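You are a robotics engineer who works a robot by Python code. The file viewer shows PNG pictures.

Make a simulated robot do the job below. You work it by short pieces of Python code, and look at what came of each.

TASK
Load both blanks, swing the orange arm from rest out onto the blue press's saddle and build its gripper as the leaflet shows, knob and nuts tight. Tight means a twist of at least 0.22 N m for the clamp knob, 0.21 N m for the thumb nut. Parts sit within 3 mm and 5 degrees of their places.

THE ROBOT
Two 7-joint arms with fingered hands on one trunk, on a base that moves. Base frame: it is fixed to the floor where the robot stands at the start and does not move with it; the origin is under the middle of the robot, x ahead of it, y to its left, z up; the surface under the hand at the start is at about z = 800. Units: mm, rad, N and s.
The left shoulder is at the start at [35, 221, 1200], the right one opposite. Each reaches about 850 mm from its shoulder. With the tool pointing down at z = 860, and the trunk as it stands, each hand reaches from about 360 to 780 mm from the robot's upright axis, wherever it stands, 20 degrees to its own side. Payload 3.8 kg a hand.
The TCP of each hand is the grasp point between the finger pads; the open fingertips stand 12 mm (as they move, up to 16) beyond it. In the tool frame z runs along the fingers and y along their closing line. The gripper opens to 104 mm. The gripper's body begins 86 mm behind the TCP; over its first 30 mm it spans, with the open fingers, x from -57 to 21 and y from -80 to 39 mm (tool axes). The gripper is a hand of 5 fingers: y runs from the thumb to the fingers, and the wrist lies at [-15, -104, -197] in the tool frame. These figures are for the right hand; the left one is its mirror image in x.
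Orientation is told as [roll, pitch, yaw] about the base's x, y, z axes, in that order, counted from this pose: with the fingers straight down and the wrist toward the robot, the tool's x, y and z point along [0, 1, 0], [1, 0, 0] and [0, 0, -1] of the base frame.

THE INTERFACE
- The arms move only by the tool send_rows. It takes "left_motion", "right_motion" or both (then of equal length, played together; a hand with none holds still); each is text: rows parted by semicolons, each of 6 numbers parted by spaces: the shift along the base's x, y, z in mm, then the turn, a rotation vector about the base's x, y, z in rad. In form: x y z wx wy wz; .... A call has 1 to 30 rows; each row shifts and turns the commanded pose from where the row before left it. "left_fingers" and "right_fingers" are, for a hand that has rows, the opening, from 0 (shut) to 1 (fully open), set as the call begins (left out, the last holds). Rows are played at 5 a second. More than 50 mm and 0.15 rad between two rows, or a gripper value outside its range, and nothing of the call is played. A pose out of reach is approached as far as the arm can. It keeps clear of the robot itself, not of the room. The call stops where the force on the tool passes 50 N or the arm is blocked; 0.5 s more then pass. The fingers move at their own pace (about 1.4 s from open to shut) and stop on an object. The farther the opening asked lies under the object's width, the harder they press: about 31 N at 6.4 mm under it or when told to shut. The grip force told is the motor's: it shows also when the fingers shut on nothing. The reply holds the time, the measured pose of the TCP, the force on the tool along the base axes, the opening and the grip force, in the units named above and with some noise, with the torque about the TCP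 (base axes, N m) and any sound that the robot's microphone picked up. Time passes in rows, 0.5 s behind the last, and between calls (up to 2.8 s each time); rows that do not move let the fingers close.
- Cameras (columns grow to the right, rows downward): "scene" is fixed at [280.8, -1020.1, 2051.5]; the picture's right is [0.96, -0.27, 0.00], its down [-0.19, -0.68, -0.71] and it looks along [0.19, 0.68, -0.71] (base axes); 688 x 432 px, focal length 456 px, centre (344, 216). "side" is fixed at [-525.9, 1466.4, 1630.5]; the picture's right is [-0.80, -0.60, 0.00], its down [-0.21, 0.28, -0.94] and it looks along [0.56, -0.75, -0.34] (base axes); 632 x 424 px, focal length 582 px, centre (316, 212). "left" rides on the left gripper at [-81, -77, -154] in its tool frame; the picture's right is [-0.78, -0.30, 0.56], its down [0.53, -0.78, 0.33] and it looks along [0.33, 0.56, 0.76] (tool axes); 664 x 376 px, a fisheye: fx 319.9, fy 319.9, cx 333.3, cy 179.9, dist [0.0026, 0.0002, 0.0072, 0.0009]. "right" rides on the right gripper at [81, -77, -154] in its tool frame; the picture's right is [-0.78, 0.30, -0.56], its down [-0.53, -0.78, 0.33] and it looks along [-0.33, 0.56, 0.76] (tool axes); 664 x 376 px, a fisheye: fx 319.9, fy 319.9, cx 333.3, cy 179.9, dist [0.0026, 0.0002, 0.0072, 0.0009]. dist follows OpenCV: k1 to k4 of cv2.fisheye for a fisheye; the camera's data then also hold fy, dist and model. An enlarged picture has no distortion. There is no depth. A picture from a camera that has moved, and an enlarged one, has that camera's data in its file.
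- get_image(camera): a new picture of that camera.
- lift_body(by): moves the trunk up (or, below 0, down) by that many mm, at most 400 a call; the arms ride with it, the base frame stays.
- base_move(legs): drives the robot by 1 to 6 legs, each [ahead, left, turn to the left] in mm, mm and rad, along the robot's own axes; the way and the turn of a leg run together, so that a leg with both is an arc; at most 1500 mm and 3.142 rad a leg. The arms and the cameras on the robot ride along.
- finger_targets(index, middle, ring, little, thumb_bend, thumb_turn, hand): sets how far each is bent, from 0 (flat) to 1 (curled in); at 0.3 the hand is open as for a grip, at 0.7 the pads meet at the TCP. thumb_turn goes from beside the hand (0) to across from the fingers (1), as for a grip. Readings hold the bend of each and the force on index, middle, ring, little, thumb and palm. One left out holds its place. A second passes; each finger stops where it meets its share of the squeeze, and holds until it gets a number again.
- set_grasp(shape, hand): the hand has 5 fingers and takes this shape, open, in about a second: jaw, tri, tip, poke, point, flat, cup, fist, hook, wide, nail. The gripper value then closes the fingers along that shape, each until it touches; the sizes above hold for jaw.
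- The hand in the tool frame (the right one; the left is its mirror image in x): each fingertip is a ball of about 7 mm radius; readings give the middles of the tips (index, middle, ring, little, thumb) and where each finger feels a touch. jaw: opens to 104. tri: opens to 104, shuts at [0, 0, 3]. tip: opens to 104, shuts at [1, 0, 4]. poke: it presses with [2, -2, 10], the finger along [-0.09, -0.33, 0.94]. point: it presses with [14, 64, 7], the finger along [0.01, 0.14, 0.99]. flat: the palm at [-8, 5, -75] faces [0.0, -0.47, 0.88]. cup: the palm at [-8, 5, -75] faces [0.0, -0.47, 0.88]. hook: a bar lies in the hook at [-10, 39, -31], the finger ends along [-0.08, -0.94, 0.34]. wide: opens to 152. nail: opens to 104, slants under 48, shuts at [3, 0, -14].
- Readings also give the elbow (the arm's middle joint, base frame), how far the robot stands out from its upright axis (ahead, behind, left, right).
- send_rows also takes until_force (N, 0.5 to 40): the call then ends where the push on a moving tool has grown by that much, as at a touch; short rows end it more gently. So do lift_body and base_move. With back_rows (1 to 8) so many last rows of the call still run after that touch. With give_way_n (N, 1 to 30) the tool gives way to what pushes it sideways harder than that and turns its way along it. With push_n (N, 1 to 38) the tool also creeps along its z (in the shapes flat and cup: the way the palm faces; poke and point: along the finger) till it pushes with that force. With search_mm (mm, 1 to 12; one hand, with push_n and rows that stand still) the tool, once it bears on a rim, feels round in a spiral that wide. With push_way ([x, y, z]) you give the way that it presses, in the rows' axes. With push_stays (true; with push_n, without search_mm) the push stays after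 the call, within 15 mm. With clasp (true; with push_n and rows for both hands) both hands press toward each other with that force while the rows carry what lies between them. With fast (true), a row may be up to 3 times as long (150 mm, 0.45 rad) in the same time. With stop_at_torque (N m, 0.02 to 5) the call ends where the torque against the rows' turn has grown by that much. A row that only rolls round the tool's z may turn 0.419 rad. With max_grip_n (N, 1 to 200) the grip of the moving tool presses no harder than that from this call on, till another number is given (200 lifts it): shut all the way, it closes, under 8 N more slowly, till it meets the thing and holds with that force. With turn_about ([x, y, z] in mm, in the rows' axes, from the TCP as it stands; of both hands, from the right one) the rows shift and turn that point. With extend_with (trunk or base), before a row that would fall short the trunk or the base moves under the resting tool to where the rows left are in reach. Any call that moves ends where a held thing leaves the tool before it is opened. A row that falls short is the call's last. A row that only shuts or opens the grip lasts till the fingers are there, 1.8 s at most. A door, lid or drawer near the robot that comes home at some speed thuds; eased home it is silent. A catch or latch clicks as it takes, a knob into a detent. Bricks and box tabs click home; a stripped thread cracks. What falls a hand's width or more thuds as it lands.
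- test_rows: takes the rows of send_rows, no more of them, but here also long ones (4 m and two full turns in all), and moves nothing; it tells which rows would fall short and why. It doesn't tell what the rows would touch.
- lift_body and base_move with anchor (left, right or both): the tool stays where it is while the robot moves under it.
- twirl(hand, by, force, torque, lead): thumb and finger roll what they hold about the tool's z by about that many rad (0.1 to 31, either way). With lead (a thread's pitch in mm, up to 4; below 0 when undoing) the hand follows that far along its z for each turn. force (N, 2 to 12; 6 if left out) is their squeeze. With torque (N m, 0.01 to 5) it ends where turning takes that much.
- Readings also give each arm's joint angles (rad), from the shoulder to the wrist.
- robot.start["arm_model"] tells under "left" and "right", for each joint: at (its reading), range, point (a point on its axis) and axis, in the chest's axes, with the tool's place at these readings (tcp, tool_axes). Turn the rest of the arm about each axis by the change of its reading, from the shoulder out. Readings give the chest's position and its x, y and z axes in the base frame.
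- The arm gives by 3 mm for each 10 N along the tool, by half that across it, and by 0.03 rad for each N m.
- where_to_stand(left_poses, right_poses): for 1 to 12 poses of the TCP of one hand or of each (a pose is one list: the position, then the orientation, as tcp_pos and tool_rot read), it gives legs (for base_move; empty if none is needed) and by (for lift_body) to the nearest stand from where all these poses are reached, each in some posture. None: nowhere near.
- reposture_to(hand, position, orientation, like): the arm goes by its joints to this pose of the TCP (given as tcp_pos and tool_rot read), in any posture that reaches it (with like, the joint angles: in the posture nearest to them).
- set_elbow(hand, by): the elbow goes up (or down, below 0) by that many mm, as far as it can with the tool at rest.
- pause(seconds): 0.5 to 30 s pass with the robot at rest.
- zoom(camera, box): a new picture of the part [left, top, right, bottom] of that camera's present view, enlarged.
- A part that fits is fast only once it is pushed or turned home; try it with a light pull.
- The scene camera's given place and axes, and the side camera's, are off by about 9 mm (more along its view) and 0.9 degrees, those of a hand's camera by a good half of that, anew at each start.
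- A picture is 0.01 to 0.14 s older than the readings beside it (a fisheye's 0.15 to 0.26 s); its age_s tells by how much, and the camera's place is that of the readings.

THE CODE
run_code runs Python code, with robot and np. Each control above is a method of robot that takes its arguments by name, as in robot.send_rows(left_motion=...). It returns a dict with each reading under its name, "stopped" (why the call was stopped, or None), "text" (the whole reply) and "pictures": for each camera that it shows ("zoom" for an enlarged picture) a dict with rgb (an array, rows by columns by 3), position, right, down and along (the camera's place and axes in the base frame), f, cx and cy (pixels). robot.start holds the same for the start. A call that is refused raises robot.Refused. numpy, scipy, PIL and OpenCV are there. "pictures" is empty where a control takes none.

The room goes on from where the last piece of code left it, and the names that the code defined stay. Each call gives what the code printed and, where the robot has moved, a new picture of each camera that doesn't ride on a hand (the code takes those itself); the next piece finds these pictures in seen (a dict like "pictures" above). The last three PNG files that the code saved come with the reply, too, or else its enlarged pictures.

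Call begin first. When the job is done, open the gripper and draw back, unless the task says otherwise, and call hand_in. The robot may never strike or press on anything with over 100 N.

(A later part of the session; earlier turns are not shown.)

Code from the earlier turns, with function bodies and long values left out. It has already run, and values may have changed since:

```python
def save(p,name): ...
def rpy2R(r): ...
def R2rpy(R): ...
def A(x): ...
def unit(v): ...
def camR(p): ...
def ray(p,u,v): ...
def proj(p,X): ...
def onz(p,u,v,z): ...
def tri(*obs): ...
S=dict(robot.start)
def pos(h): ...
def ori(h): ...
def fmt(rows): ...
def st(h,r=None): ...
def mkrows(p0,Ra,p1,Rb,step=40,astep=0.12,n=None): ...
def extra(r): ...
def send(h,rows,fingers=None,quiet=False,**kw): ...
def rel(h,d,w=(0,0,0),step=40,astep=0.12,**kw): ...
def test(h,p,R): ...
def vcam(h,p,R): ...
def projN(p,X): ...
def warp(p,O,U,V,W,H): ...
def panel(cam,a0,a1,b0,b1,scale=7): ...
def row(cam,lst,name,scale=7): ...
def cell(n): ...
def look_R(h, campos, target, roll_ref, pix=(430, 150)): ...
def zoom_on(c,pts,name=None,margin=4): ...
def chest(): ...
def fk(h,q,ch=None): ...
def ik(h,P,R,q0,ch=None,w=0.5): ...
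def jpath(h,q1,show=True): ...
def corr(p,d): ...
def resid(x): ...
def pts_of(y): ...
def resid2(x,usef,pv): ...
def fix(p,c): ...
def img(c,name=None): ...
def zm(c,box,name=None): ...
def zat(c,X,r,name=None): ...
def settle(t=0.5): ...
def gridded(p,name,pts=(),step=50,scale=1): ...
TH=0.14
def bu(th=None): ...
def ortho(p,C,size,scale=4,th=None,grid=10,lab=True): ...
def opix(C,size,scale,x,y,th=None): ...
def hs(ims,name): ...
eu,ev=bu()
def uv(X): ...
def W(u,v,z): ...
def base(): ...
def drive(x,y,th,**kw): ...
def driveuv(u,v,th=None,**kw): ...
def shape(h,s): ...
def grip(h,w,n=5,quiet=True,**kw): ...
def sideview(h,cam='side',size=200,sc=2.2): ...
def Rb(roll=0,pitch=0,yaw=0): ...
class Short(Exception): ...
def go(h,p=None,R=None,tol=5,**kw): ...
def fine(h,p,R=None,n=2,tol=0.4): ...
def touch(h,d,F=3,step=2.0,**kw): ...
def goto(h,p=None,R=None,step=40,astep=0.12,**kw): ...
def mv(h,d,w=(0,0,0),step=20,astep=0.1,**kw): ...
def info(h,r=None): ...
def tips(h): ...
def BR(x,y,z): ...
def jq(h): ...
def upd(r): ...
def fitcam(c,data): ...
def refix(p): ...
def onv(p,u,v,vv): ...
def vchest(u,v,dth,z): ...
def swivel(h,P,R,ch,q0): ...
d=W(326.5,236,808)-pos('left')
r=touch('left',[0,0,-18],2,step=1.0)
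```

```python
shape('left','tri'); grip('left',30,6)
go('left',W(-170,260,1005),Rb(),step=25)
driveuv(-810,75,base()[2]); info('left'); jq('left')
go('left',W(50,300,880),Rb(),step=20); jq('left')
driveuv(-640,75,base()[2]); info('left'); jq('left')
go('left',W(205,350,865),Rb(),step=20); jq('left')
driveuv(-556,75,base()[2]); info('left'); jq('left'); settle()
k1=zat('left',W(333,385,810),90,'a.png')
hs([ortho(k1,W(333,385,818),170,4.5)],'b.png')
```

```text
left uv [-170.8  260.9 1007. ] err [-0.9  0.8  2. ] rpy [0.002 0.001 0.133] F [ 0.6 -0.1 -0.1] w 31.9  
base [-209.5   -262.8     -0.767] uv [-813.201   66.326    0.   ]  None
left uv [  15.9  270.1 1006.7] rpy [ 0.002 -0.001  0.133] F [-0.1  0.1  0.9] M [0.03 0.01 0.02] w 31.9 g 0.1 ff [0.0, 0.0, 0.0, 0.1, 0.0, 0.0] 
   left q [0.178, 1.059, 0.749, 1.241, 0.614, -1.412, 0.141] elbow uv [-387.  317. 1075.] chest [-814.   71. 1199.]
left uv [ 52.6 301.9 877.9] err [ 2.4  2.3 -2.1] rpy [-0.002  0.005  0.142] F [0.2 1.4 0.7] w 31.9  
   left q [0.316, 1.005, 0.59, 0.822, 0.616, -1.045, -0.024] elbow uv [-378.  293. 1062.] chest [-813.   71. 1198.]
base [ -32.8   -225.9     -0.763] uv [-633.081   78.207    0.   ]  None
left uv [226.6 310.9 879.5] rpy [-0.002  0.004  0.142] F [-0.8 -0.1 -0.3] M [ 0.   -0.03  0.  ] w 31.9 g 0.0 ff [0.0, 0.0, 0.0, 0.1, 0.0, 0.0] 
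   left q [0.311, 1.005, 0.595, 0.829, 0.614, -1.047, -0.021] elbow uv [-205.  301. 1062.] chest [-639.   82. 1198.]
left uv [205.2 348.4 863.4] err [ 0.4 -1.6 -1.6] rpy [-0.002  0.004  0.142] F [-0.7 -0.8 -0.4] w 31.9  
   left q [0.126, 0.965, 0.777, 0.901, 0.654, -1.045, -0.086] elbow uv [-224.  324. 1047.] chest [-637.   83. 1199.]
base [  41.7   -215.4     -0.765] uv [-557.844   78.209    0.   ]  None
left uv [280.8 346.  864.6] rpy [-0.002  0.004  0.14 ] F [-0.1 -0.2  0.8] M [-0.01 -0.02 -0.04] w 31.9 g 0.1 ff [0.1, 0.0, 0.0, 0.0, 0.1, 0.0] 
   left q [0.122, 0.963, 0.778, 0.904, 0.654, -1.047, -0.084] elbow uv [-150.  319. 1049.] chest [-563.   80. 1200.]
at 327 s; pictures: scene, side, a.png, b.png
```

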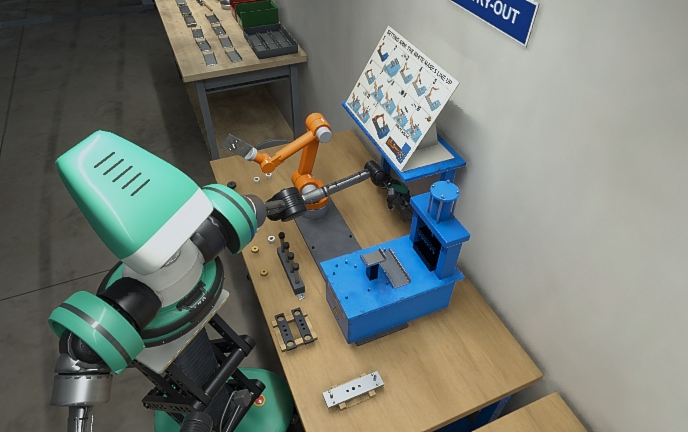

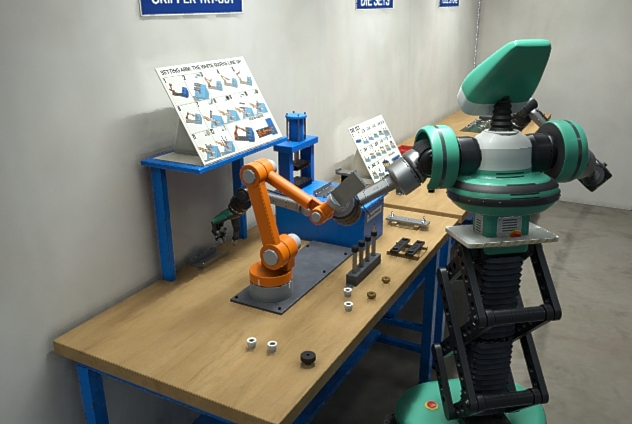

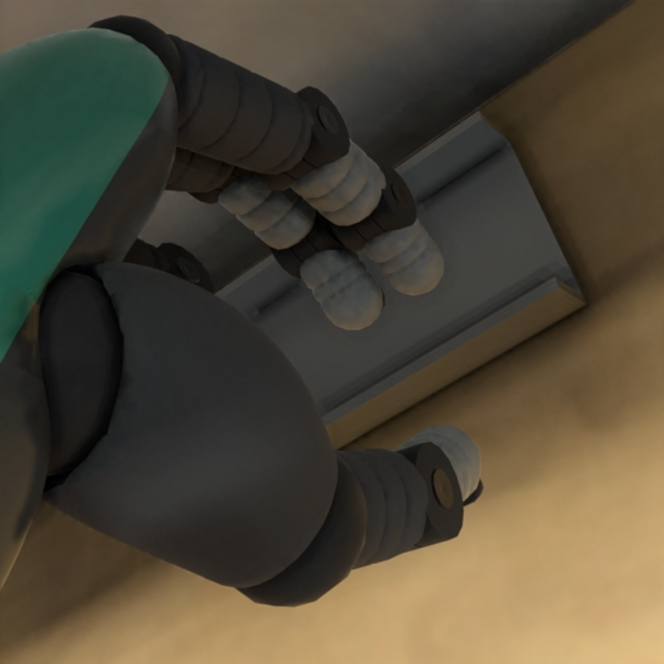

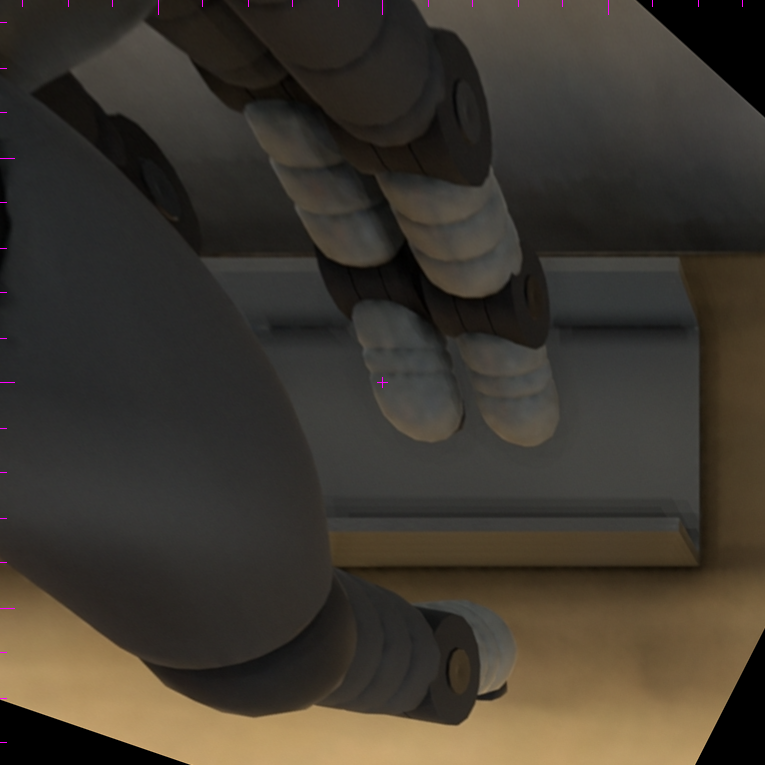

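```python
go('left',W(296,389,845),Rb(),step=15); jq('left')
r=touch('left',W(296,389,812)-pos('left'),2.5,step=1.5); settle(); info('left'); tips('left')
mv('left',[0,0,2.5])
r=touch('left',-eu*85,10,step=3); r=settle(); info('left',r); tips('left'); jq('left')
mv('left',eu*8); go('left',pos('left')+[0,0,40],step=10); go('left',W(215,330,865),Rb(),step=15); settle(); jq('left')
k1=zat('left',W(265,385,810),90,'a.png')
hs([ortho(k1,W(265,385,818),170,4.5)],'b.png')
```

```text
left uv [296.4 391.6 843.2] err [ 0.1  2.6 -1.8] rpy [-0.001  0.006  0.137] F [ 0.5 -0.1  1.3] w 31.9  
   left q [0.347, 1.082, 0.677, 0.494, 0.733, -0.902, -0.333] elbow uv [-118.  307. 1085.] chest [-560.   80. 1199.]
left touch uv [294.9 386.9 815.4] F [ 1.3 -0.1  1.3] M [ 0.03 -0.04  0.01] ff [0.7, 0.1, 0.0, 0.0, 0.1, 0.1] stopped in row 21 (left hand): the force on the tool changed by as much as was asked; the commanded pose now lies on the row's line, as far along as the tool got stopped in row 21 (left hand): the force on the tool changed by as much as was asked; the commanded pose now lies on the row's line, as far along as the tool got
left uv [293.7 386.7 814. ] rpy [-0.001  0.004  0.139] F [-0.7 -0.5  1. ] M [-0.01 -0.04 -0.04] w 30.7 g 0.1 ff [1.5, 0.1, 0.1, 0.1, 0.0, 0.1] 
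  tips [[-9.6, 22.0, 4.5], [9.1, 22.2, 4.1], [25.2, -8.3, -55.8], [36.1, -8.9, -61.3], [-0.4, -23.3, 2.8]] touch [[-9.8, 23.8, 11.2], None, None, None, None]
left uv [294.4 387.8 816.4] rpy [-0.001  0.006  0.139] F [-0.14  0.16  0.17] M [ 0.01 -0.02 -0.03] w 32.6 g 0.0 ff [0.0, 0.1, 0.1, 0.0, 0.1, 0.1] 
left touch uv [209.4 388.1 816.6] F [0.7 0.  0.2] M [-0.02  0.02  0.02] ff [0.6, 0.4, 0.0, 0.0, 0.0, 0.0] None 
left uv [209.8 387.9 816.4] rpy [-0.001  0.004  0.139] F [ 0.72 -0.11 -0.01] M [ 0.02 -0.02 -0.02] w 30.6 g 0.0 ff [0.4, 0.4, 0.0, 0.0, 0.1, 0.0] 
  tips [[-9.6, 22.0, 4.5], [9.2, 20.6, 4.2], [25.2, -8.3, -55.8], [36.1, -8.9, -61.3], [-0.4, -23.3, 2.8]] touch [[-9.2, 15.3, 3.8], [8.8, 16.0, 4.0], None, None, None]
   left q [-0.199, 0.74, 1.035, 1.187, 0.695, -1.045, -0.122] elbow uv [-219.  350.  999.] chest [-560.   80. 1199.]
left uv [216.8 388.1 817.9] rpy [-0.001  0.006  0.139] F [-0.26  0.38 -0.19] M [-0.01  0.01 -0.04] w 30.6 g 0.0 ff [0.0, 0.1, 0.0, 0.1, 0.0, 0.0] 
left uv [218.7 388.1 857.4] err [ 1.9  0.2 -0.5] rpy [-0.001  0.004  0.139] F [ 0.   0.2 -0.2] w 30.6  
left uv [214.  330.  864.8] err [-0.9 -0.2 -0.2] rpy [-0.004 -0.006  0.141] F [-0.3 -0.2 -0.3] w 30.6  
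   left q [-0.176, 0.745, 0.97, 1.386, 0.609, -1.173, 0.065] elbow uv [-216.  343.  999.] chest [-560.   80. 1199.]
at 346 s; pictures: scene, side, a.png, b.png
```

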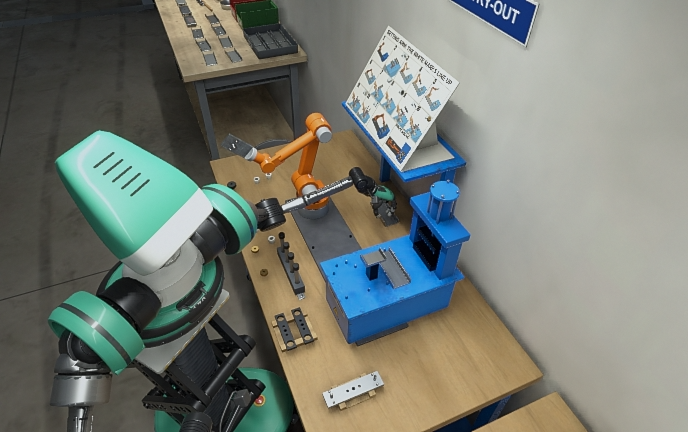

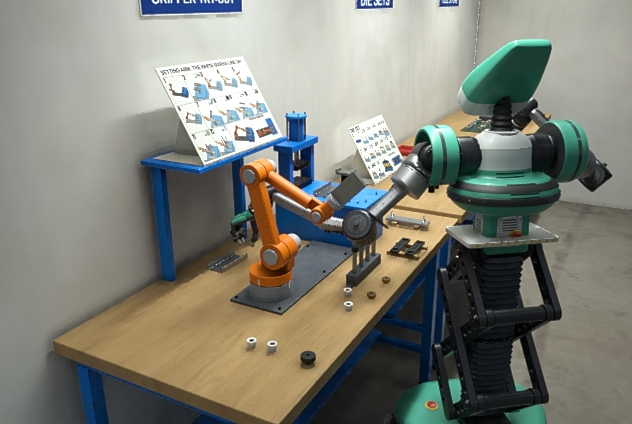

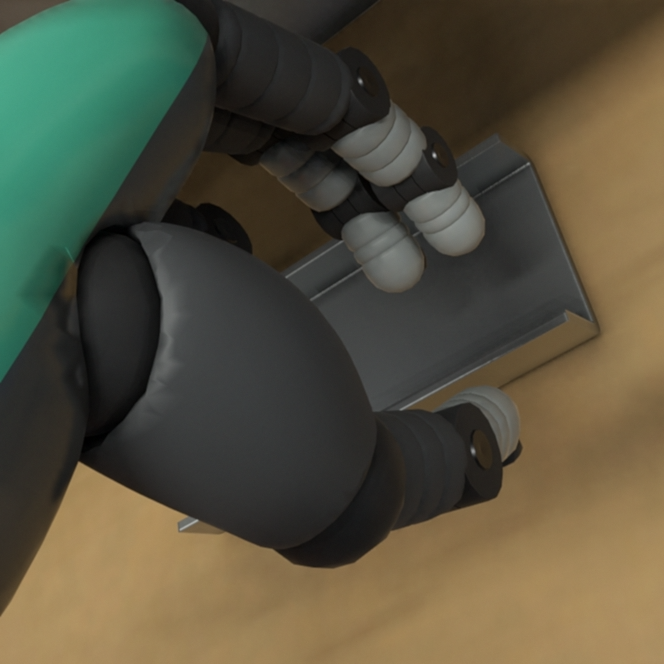

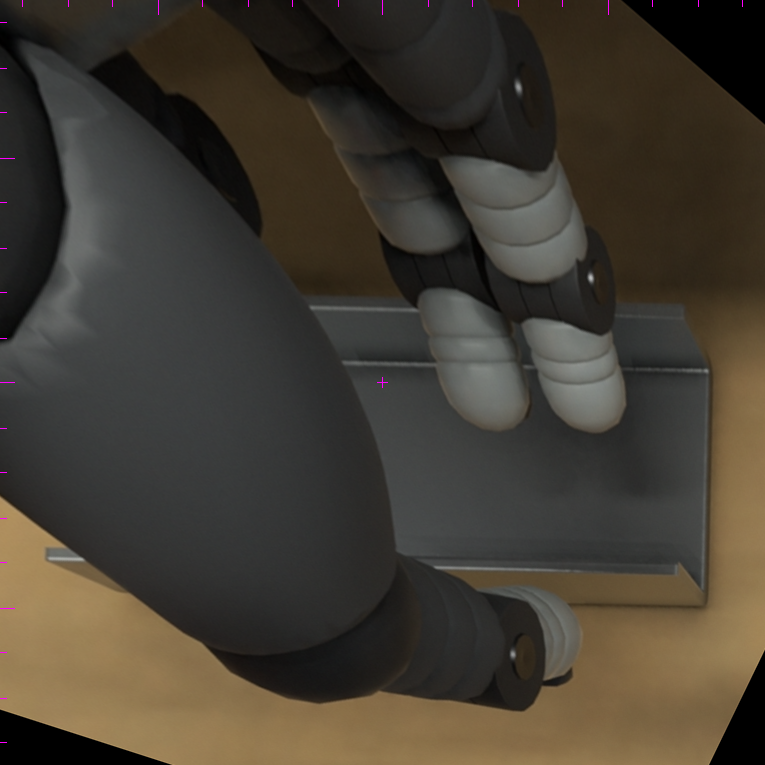

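```python
r=upd(robot.set_elbow(hand='left',by=50)); jq('left')
driveuv(-590,75,base()[2]); info('left'); jq('left')
shape('left','jaw'); grip('left',84,5)
RB2=Rb(0,0,-0.025)
go('left',W(254,385,850),RB2,step=15); jq('left'); fine('left',W(254,385,835),RB2)
r=touch('left',W(254,385,808)-pos('left'),2.5,step=1.5); settle(); info('left'); tips('left'); jq('left')
img('left','l.png')
```

```text
left q [-0.469, 0.89, 0.915, 1.389, 0.817, -1.031, 0.251] elbow uv [-217.  393. 1047.] chest [-560.   80. 1199.]
base [   7.3   -223.4     -0.761] uv [-593.024   75.087    0.   ]  None
left uv [182.7 325.8 863.1] rpy [ 0.003 -0.008  0.14 ] F [ 0.4  0.7 -0.1] M [0.07 0.03 0.  ] w 30.6 g 0.1 ff [0.1, 0.0, 0.0, 0.0, 0.0, 0.0] 
   left q [-0.468, 0.89, 0.915, 1.388, 0.817, -1.03, 0.251] elbow uv [-251.  386. 1047.] chest [-592.   75. 1199.]
left uv [254.8 384.7 850.9] err [ 0.8 -0.2  0.9] rpy [0.    0.    0.117] F [-0.9  0.2 -0.6] w 85.3  
   left q [0.019, 1.154, 0.545, 0.644, 1.082, -0.859, -0.202] elbow uv [-171.  339. 1090.] chest [-592.   76. 1200.]
left fine uv [254.  385.8 833.1] err [-0.1  0.8 -1.9] [ 0.001 -0.001 -0.006]
left touch uv [252.8 385.7 812. ] F [0.  0.  1.4] M [ 0.01 -0.06 -0.01] ff [0.1, 1.2, 0.1, 0.0, 0.1, 0.0] stopped in row 17 (left hand): the force on the tool changed by as much as was asked; the commanded pose now lies on the row's line, as far along as the tool got stopped in row 17 (left hand): the force on the tool changed by as much as was asked; the commanded pose now lies on the row's line, as far along as the tool got
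left uv [252.5 386.1 812. ] rpy [ 0.001 -0.003  0.109] F [ 0.4 -0.1  1.3] M [ 0.04 -0.07  0.01] w 84.6 g 0.1 ff [0.0, 1.1, 0.1, 0.1, 0.1, 0.0] 
  tips [[-5.5, 48.5, 4.5], [10.6, 49.6, 4.0], [26.2, 49.8, -0.1], [42.5, 48.0, -14.7], [-0.2, -50.5, 3.5]] touch [None, [7.9, 50.2, 12.0], None, None, None]
   left q [0.164, 1.112, 0.461, 0.508, 1.084, -0.782, -0.318] elbow uv [-162.  317. 1081.] chest [-592.   76. 1200.]
at 359 s; pictures: scene, side, l.png
```

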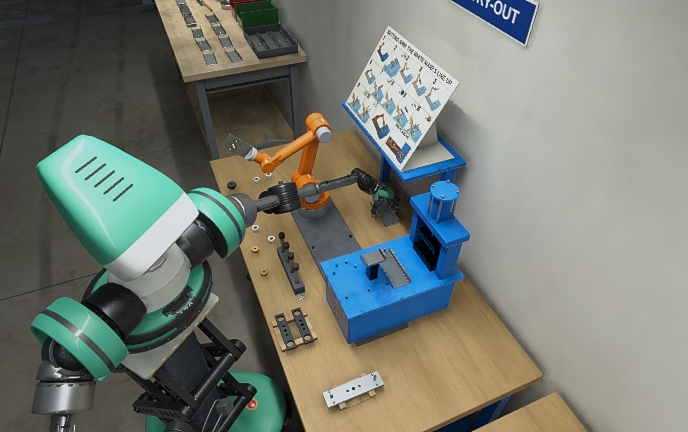

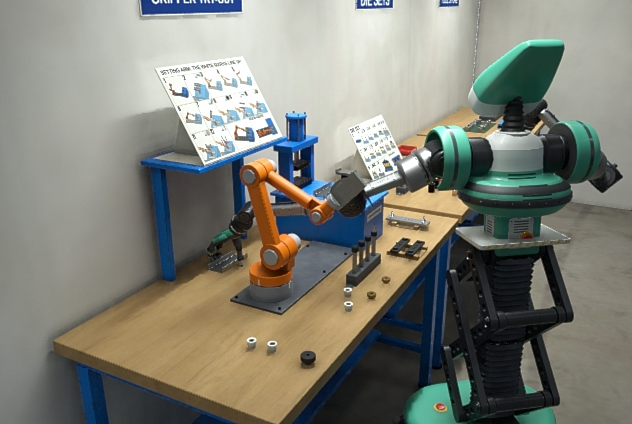

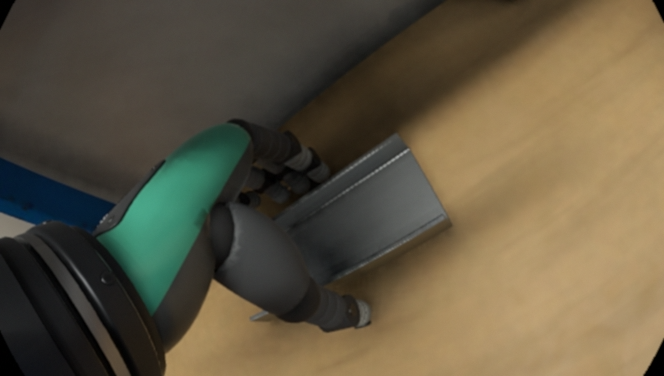

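```python
mv('left',[0,0,2.0])
r=grip('left',0,8,max_grip_n=22); info('left',r); tips('left')
r=mv('left',[0,0,25],step=6); tips('left'); jq('left')
go('left',W(255,265,870),Rb(),step=15); jq('left')
driveuv(-810,60,base()[2]); info('left'); jq('left')
go('left',W(20,250,1010),Rb(),step=20); jq('left')
driveuv(-990,60,base()[2]); info('left'); jq('left'); tips('left')
zm('side',[230,140,400,310],'a.png')
```

```text
left uv [252.2 385.9 812.6] rpy [0.001 0.001 0.11 ] F [ 0.06 -0.11 -0.17] M [ 0.   -0.01  0.02] w 84.4 g 0.0 ff [0.1, 0.0, 0.0, 0.1, 0.0, 0.0] 
left uv [252.  386.  812.5] rpy [0.001 0.001 0.109] F [ 0.16 -0.07 -0.04] M [-0.03  0.02 -0.02] w 51.4 g 21.7 ff [11.8, 6.1, 3.2, 0.0, 21.2, 0.1] 
  tips [[-5.9, 33.4, 4.0], [11.1, 33.3, 4.0], [28.2, 33.6, 0.4], [43.1, 40.6, -11.7], [-0.5, -35.7, 2.6]] touch [[-6.2, 29.4, 3.5], [10.9, 28.5, 4.5], [28.3, 29.6, 0.3], None, [-0.5, -30.6, 3.5]]
left uv [253.3 385.  837.8] rpy [0.001 0.001 0.109] F [ 0.22  0.1  -3.04] M [-0.03  0.04  0.01] w 51.0 g 21.5 ff [11.5, 6.2, 3.2, 0.1, 20.9, 0.0] 
  tips [[-5.9, 33.4, 4.0], [11.1, 33.3, 4.0], [26.6, 34.1, 0.3], [43.1, 40.6, -11.7], [-0.4, -35.2, 3.2]] touch [[-5.9, 29.9, 4.0], [10.7, 28.9, 3.3], [27.1, 27.8, -0.8], None, [-0.3, -29.6, 2.8]]
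   left q [0.019, 1.133, 0.55, 0.639, 1.084, -0.84, -0.225] elbow uv [-171.  337. 1082.] chest [-593.   77. 1199.]
left uv [252.5 265.6 868.9] err [-2.5  0.2 -1.1] rpy [0.004 0.    0.136] F [-0.2 -0.5 -2.6] w 50.7  
   left q [-0.037, 1.112, 0.45, 1.061, 0.845, -0.97, 0.304] elbow uv [-176.  338. 1077.] chest [-593.   77. 1199.]
base [-205.2   -270.3     -0.769] uv [-809.99    58.299    0.   ]  None
left uv [ 31.7 249.6 869.5] rpy [-0.001  0.     0.143] F [-0.6  0.1 -2.9] M [ 0.    0.01 -0.01] w 50.7 g 22.0 ff [11.6, 6.5, 3.2, 0.1, 21.2, 0.1] 
   left q [-0.035, 1.11, 0.45, 1.059, 0.84, -0.97, 0.314] elbow uv [-398.  322. 1076.] chest [-813.   59. 1199.]
left uv [  17.6  247.6 1009.5] err [-2.  -2.7 -0.5] rpy [-0.001 -0.002  0.143] F [ 0.3 -1.  -2.4] w 50.7  
   left q [-0.127, 1.211, 0.761, 1.251, 0.845, -1.3, 0.311] elbow uv [-393.  336. 1109.] chest [-813.   59. 1199.]
base [-383.7   -300.5     -0.774] uv [-990.957   53.303    0.   ]  None
left uv [-164.6  240.9 1010.9] rpy [-0.003 -0.002  0.137] F [ 0.3  0.6 -3.1] M [ 0.02 -0.01  0.01] w 51.1 g 22.0 ff [11.6, 5.8, 3.4, 0.0, 20.7, 0.0] 
   left q [-0.127, 1.211, 0.761, 1.251, 0.846, -1.3, 0.311] elbow uv [-572.  333. 1108.] chest [-995.   58. 1200.]
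  tips [[-5.9, 33.4, 4.0], [11.1, 33.3, 4.0], [28.5, 33.5, 0.2], [43.1, 40.6, -11.7], [-2.3, -35.3, 2.9]] touch [[-5.4, 29.3, 4.0], [11.1, 29.2, 3.7], [27.2, 28.2, -0.2], None, [-0.6, -31.0, 2.5]]
at 374 s; pictures: scene, side, a.png
```

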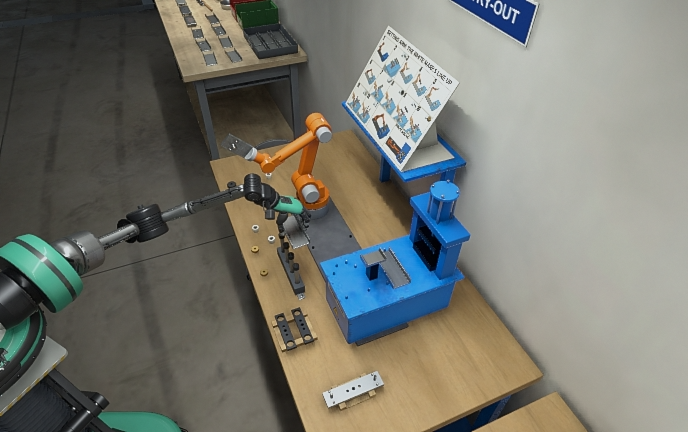

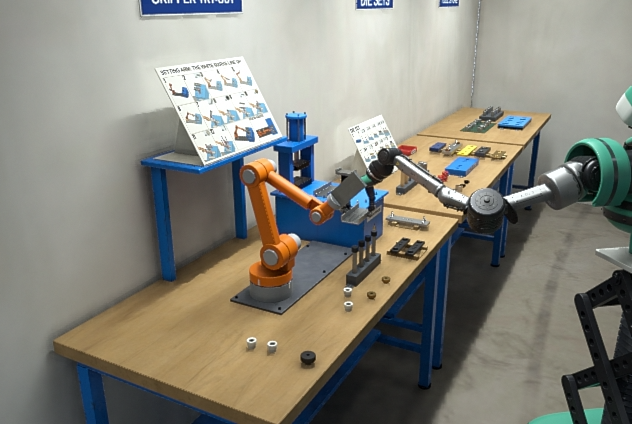

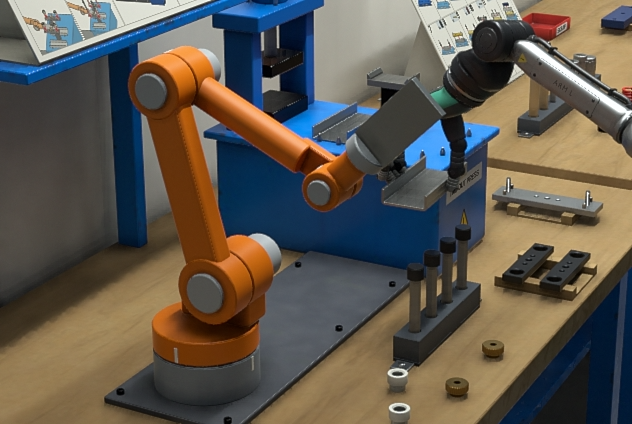

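```python
go('left',W(-330,60,1060),Rb(0,0,-0.4),step=25); jq('left')
go('left',BR(490,170,1060),rpy2R([0,0,base()[2]]),step=25); jq('left')
r=upd(robot.lift_body(by=45))
driveuv(-950,-90,TH); info('left'); info('right')
driveuv(-650,-90,TH); info('left'); jq('left'); info('right'); jq('right')
```

```text
left uv [-328.3   59.5 1058.5] err [ 1.7 -0.3 -1.5] rpy [-0.001  0.001 -0.26 ] F [ 0.5 -0.1 -2.8] w 50.5  
   left q [-0.175, 1.103, 0.775, 2.002, 0.944, -1.609, 0.503] elbow uv [-589.  337. 1079.] chest [-995.   59. 1200.]
left uv [-557.6 -229.8 1060.1] err [-1.   0.9  0.1] rpy [-0.001 -0.001 -0.775] F [-0.9  0.9 -2.4] w 50.3  
   left q [-0.51, 2.351, 0.668, 2.108, 1.421, -0.883, 1.265] elbow uv [-556.  172. 1366.] chest [-997.   60. 1201.]
base [-325.4   -439.9      0.134] uv [-952.68   -92.869    0.   ]  None
left uv [-458.1   82.1 1105.2] rpy [ 0.003 -0.005  0.137] F [ 0.6 -0.5 -2.2] M [-0.04  0.01 -0.02] w 49.9 g 22.0 ff [11.2, 5.8, 3.2, 0.0, 20.2, 0.0] 
right uv [-460.  -348.2 1118.2] rpy [-0.002  0.005  0.138] F [-0.4  0.4  0.1] M [-0.06 -0.01  0.03] w 80.2 g 0.0 ff [0.1, 0.0, 0.0, 0.1, 0.0, 0.0] 
base [ -29.9   -391.       0.147] uv [-653.248  -85.682    0.   ]  None
left uv [-158.5   89.1 1105.1] rpy [ 0.003 -0.004  0.145] F [ 1.8  0.2 -3.4] M [-0.01  0.   -0.04] w 49.6 g 22.1 ff [11.0, 6.7, 3.1, 0.0, 20.7, 0.0] 
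   left q [-0.517, 2.424, 0.606, 2.066, 1.461, -0.81, 1.257] elbow uv [-483.  317. 1424.] chest [-665.  -86. 1245.]
right uv [-157.1 -344.4 1117.3] rpy [0.003 0.007 0.143] F [ 0.2 -0.1 -0.1] M [-0.01  0.01 -0.02] w 80.2 g 0.1 ff [0.0, 0.1, 0.0, 0.0, 0.0, 0.0] 
   right q [0.787, 0.813, -0.302, 2.042, 0.822, -1.77, 0.553] elbow uv [-467. -514. 1109.] chest [-665.  -86. 1245.]
at 389 s; pictures: scene, side
```

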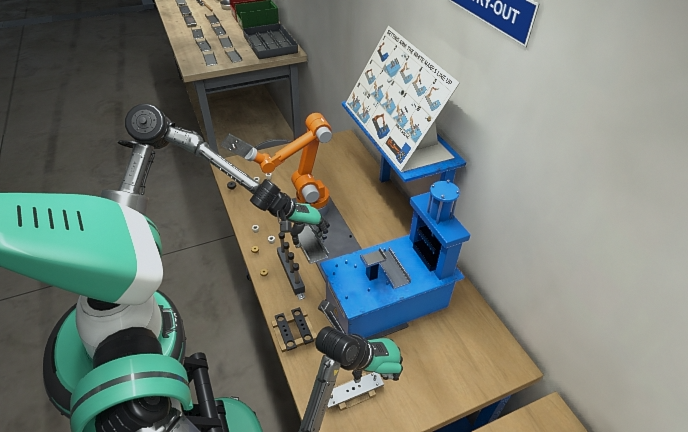

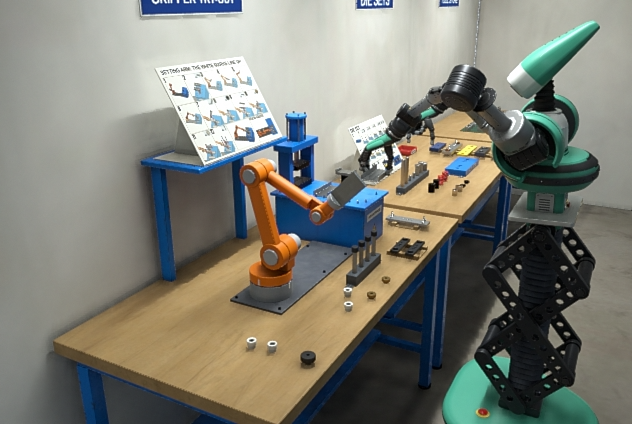

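```python
driveuv(-950,-90,TH)
r=upd(robot.lift_body(by=70)); jq('left')
def unflip(h):
    s=1 if h=='left' else -1; zc=S['chest position'][2]
    for p in ((470,400,zc-190),(420,450,zc-200),(380,450,zc-200),(345,450,zc-200)):
        go(h,BR(p[0],s*p[1],p[2]),rpy2R([0,0,base()[2]+0.3*s]),step=25); jq(h)
        if S[h+'_joint angles'][1]<1.25: break
    r=upd(robot.set_elbow(hand=h,by=-80)); jq(h)
unflip('left')
```

```text
base [-327.9   -441.9      0.138] uv [-955.435  -94.5      0.   ]  None
   left q [-0.576, 2.457, 0.593, 2.023, 1.475, -0.778, 1.244] elbow uv [-786.  304. 1496.] chest [-979.  -88. 1317.]
left uv [-485.9  305.4 1129.7] err [-0.4 -0.2  3. ] rpy [0.004 0.002 0.438] F [-0.4 -0.4 -2.5] w 49.8  
   left q [-0.251, 1.857, 0.168, 2.012, 1.227, -0.946, 1.012] elbow uv [-885.  411. 1392.] chest [-979.  -88. 1314.]
left uv [-536.1  355.9 1115.8] err [-0.7  0.3 -0.9] rpy [-0.002  0.001  0.442] F [-0.2 -0.2 -3.5] w 49.8  
   left q [0.337, 1.967, -0.531, 2.093, 1.286, -0.756, 0.922] elbow uv [-946.  407. 1414.] chest [-979.  -88. 1314.]
left uv [-573.2  354.7 1117. ] err [ 2.3 -0.5  0.3] rpy [-0.002  0.001  0.442] F [ 0.4  0.1 -3.8] w 49.8  
   left q [0.445, 2.122, -0.702, 2.217, 1.297, -0.642, 0.962] elbow uv [-977.  392. 1447.] chest [-978.  -88. 1314.]
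left uv [-611.4  355.7 1117.6] err [-1.   0.1  0.9] rpy [-0.003 -0.002  0.435] F [-0.1  1.2 -3.7] w 49.8  
   left q [0.532, 2.26, -0.846, 2.323, 1.297, -0.536, 0.956] elbow uv [-1007.   373.  1475.] chest [-978.  -88. 1314.]
   left q [0.963, 2.087, -1.121, 2.321, 1.237, -0.791, 0.833] elbow uv [-1031.   398.  1398.] chest [-980.  -88. 1318.]
at 401 s; pictures: scene, side
```

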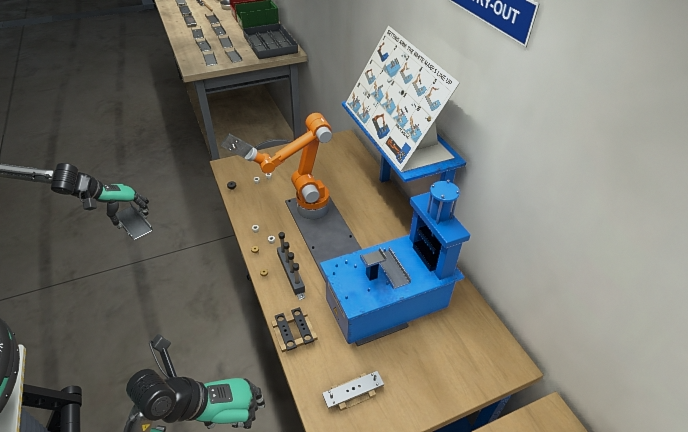

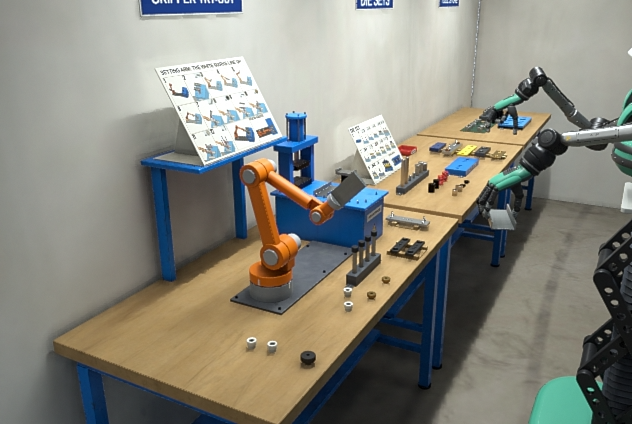

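```python
zc=S['chest position'][2]
for p in ((420,430,zc-180),(460,420,zc-170),(500,420,zc-170)):
    go('left',BR(*p),rpy2R([0,0,base()[2]+0.3]),step=25); jq('left')
    if S['left_joint angles'][1]<1.45: break
r=upd(robot.set_elbow(hand='left',by=-120)); jq('left'); tips('left')
```

```text
left uv [-533.6  335.5 1136.5] err [ 0.8  1.  -1.3] rpy [ 0.004 -0.006  0.443] F [-0.3  0.3 -2.7] w 49.8  
   left q [0.929, 1.745, -0.915, 2.131, 1.182, -1.056, 0.862] elbow uv [-948.  425. 1348.] chest [-981.  -88. 1318.]
left uv [-495.8  325.1 1147.8] err [-0.3 -0.5  0. ] rpy [-0.003  0.     0.437] F [-0.4 -0.2 -3. ] w 49.8  
   left q [0.948, 1.562, -0.845, 2.011, 1.152, -1.187, 0.817] elbow uv [-909.  425. 1317.] chest [-980.  -88. 1318.]
left uv [-455.9  327.1 1149.1] err [-0.6  1.5  1.3] rpy [0.002 0.001 0.445] F [ 0.2  0.1 -3.1] w 49.8  
   left q [0.983, 1.386, -0.824, 1.857, 1.075, -1.267, 0.761] elbow uv [-866.  416. 1293.] chest [-980.  -88. 1318.]
   left q [0.485, 0.897, -0.007, 1.857, 0.703, -1.635, 0.466] elbow uv [-831.  362. 1165.] chest [-980.  -88. 1315.]
  tips [[-6.3, 33.4, 4.1], [11.1, 32.4, 3.5], [28.4, 33.1, -0.3], [43.1, 40.6, -11.7], [0.1, -34.7, 3.5]] touch [[-6.2, 30.3, 3.5], [10.4, 28.5, 3.0], [26.9, 28.1, -0.6], None, [-0.1, -31.2, 2.8]]
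at 406 s; pictures: scene, side
```

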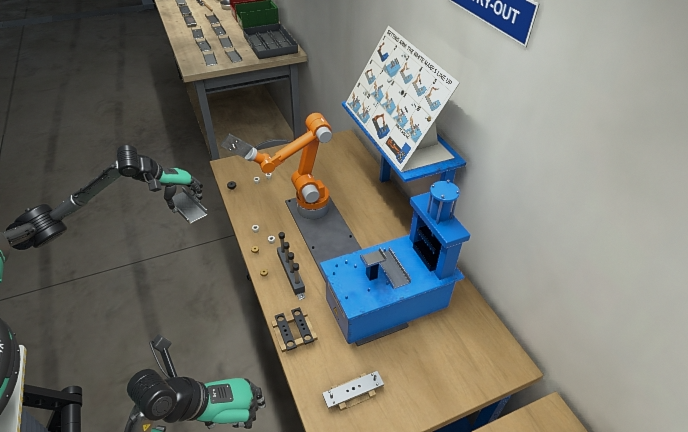

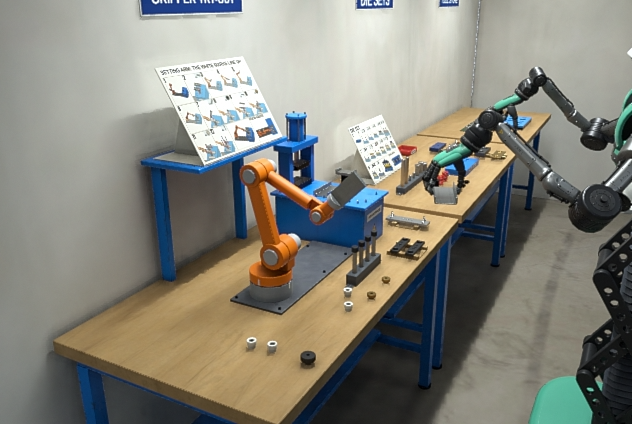

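```python
go('left',BR(540,130,1080),rpy2R([0,0,base()[2]]),step=25); jq('left')
driveuv(-950,-240,TH); driveuv(-670,-240,TH); info('left'); jq('left'); info('right')
go('left',W(-64,-140,1030),Rb(),step=15); jq('left')
go('left',W(-64,-140,997),Rb(),step=10); r=settle(); info('left',r)
a1=zat('left',W(-65,-75,980),75,'a.png')
hs([ortho(a1,W(-65,-75,pos('left')[2]+5.5),150,4.6),ortho(a1,W(-65,-75,976),150,4.6)],'b.png')
```

```text
left uv [-414.6   33.8 1080.6] err [ 1.  -1.6  0.6] rpy [ 0.004 -0.001  0.131] F [-1.   0.7 -2.6] w 49.4  
   left q [0.726, 0.415, -0.593, 1.813, 0.38, -1.621, 0.628] elbow uv [-742.  237. 1124.] chest [-981.  -87. 1315.]
base [-303.3   -577.5      0.135] uv [-949.998 -232.206    0.   ]  None
base [ -19.2   -546.5      0.142] uv [-664.351 -241.154    0.   ]  None
left uv [-127.2 -118.  1081.3] rpy [0.004 0.001 0.133] F [-0.7 -0.1 -3.2] M [ 0.03  0.   -0.03] w 49.4 g 22.4 ff [11.2, 5.8, 3.2, 0.1, 20.3, 0.0] 
   left q [0.724, 0.417, -0.593, 1.813, 0.38, -1.621, 0.628] elbow uv [-457.   83. 1124.] chest [-693. -241. 1314.]
right uv [-172.9 -500.9 1187.5] rpy [0.002 0.007 0.138] F [-1.4 -0.4 -0.3] M [ 0.   -0.02 -0.01] w 80.2 g 0.0 ff [0.1, 0.0, 0.0, 0.0, 0.0, 0.0] 
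left uv [ -65.6 -139.7 1028.9] err [-1.7  0.1 -1.1] rpy [ 0.    -0.004  0.141] F [-0.4 -0.4 -3.8] w 49.4  
   left q [0.798, 0.288, -0.658, 1.466, 0.312, -1.403, 0.595] elbow uv [-435.   45. 1130.] chest [-693. -242. 1314.]
left uv [ -65.6 -139.8  998.9] err [-1.6 -0.   1.9] rpy [ 0.008 -0.002  0.138] F [ 1.3 -1.4  1.3] w 49.4  
left uv [ -65.6 -142.1 1000. ] rpy [ 0.006 -0.006  0.133] F [ 0.12 -2.8   4.14] M [ 0.11 -0.12 -0.09] w 41.6 g 22.0 ff [0.0, 10.1, 7.3, 0.1, 16.2, 0.0]
at 419 s; pictures: scene, side, a.png, b.png
```

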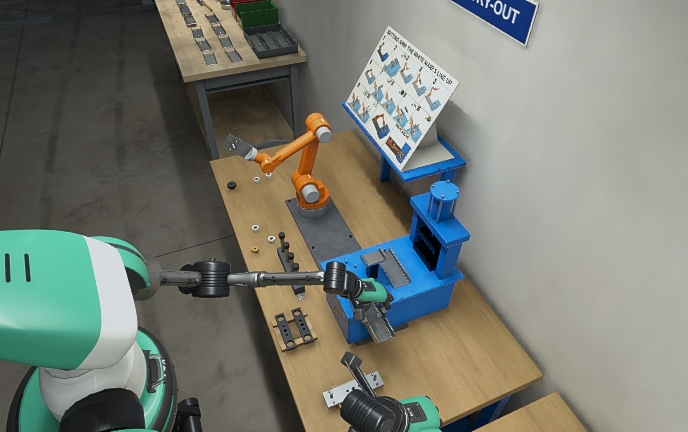

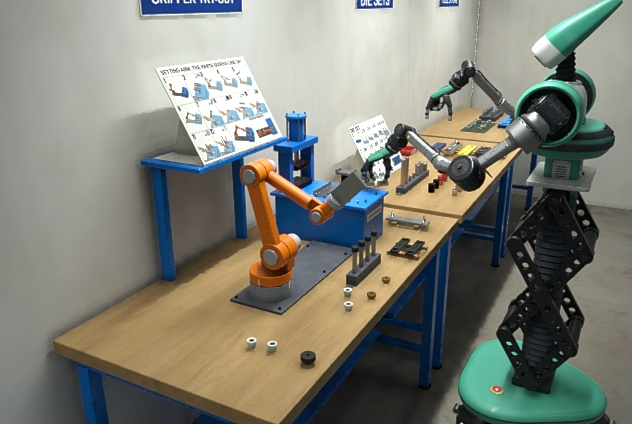

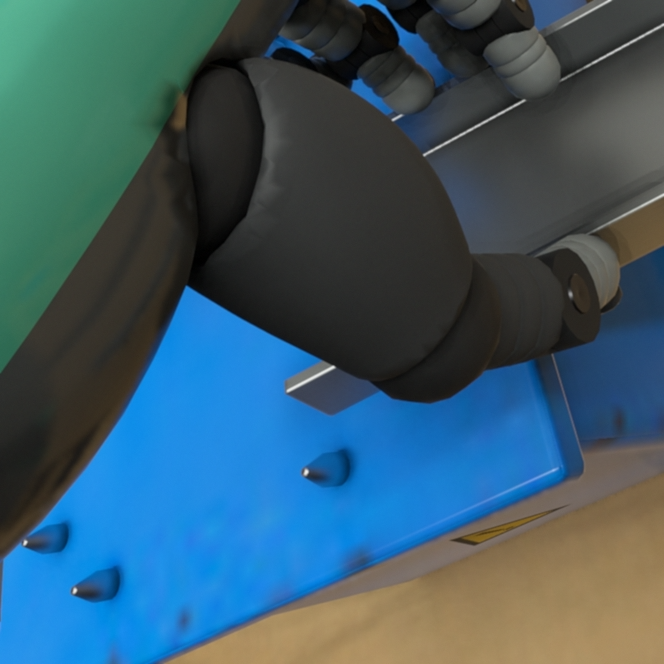

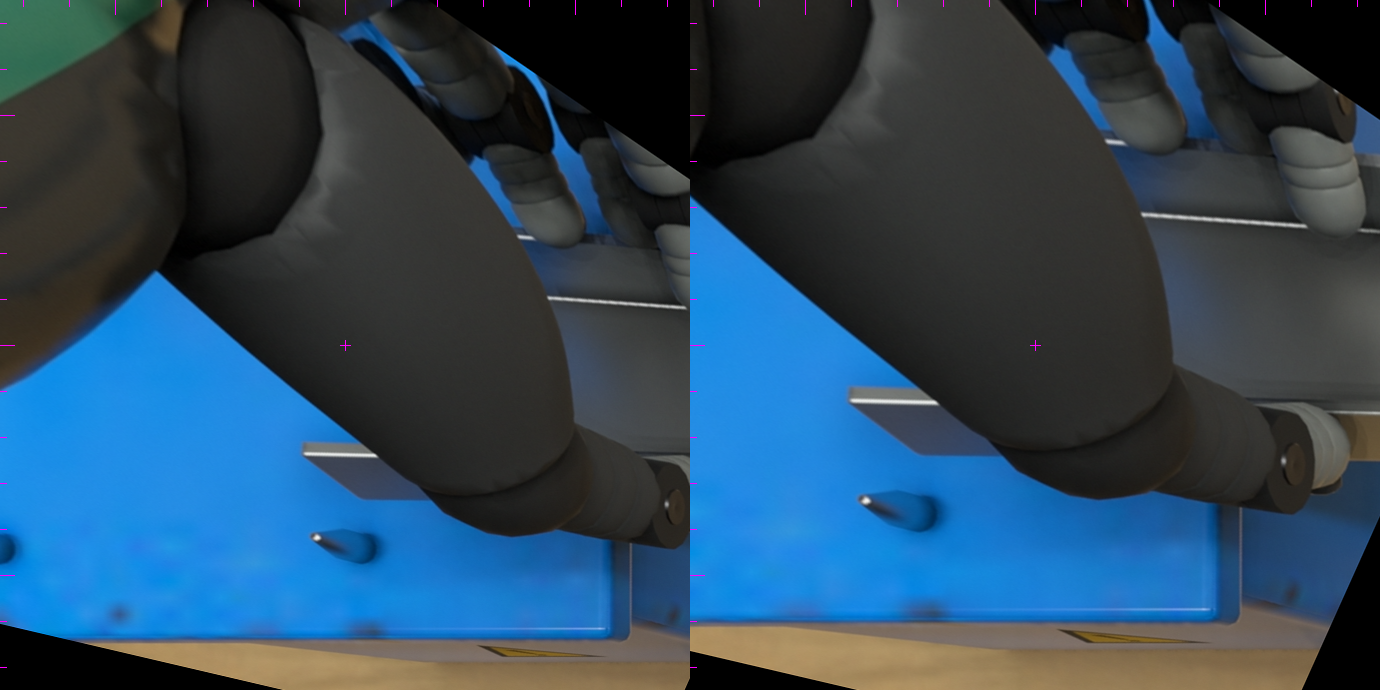

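```python
tips('left')
zat('scene',W(-65,-120,990),110,'a.png')
P,R=look_R('right',W(-330,-330,1120),W(-65,-135,985),Rb(0,-0.5,0.8),(230,150)); print(uv(P),R2rpy(R)); print(test('right',P,R).split('\n')[0])
img('left','l.png'); img('right','r.png')
```

```text
tips [[-6.6, 14.2, 1.4], [10.6, 36.5, 4.3], [27.9, 34.9, 1.7], [43.1, 40.6, -11.7], [-4.1, -25.9, 2.3]] touch [None, [14.4, 36.1, 11.9], [27.5, 33.7, 7.3], None, [-3.0, -21.0, 3.0]]
[-155.877 -299.822 1049.455] [-0.081 -0.649  0.867]
every row is in reach
at 419 s; pictures: scene, side, a.png, l.png, r.png
```

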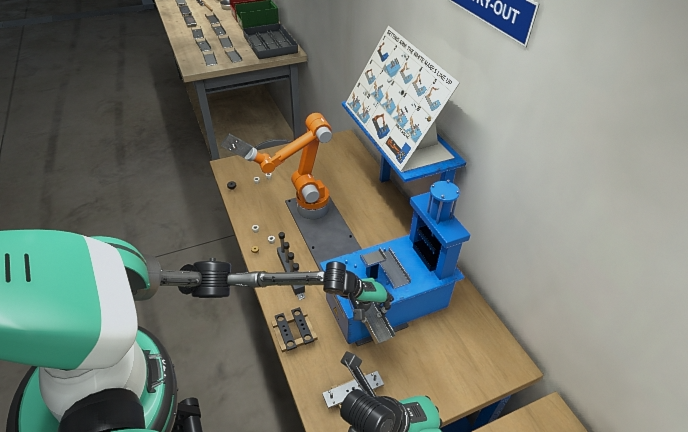

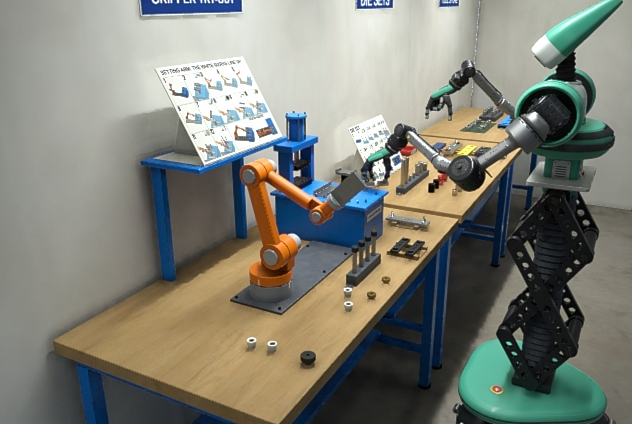

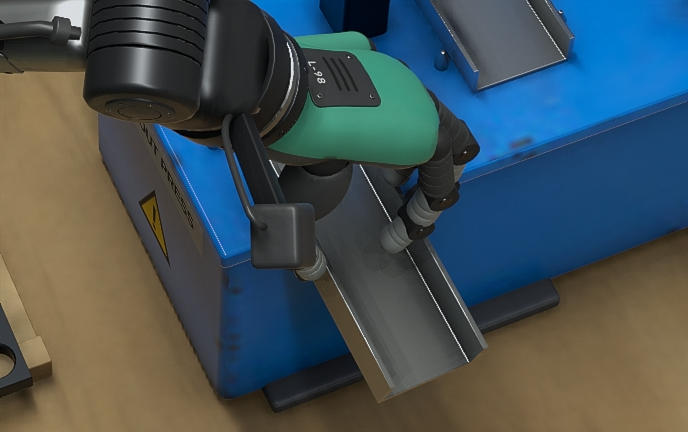

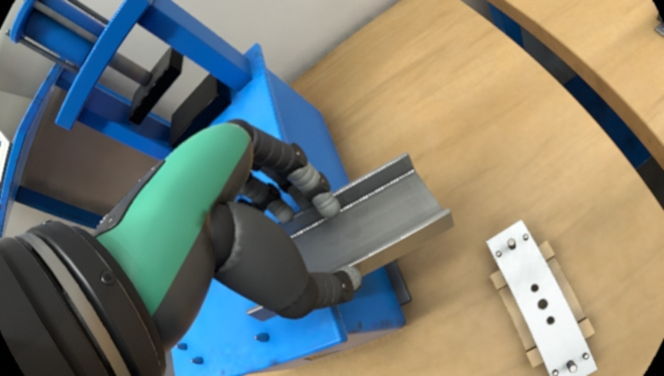

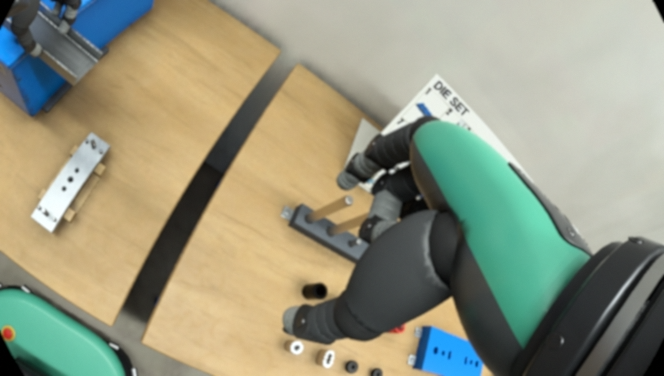

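```python
g1=zm('left',[230,120,470,340],'a.png'); g2=zm('right',[0,0,130,110],'b.png'); g3=zat('scene',W(-60,-150,985),75,'c.png')
```

```text
at 419 s; pictures: a.png, b.png, c.png
```

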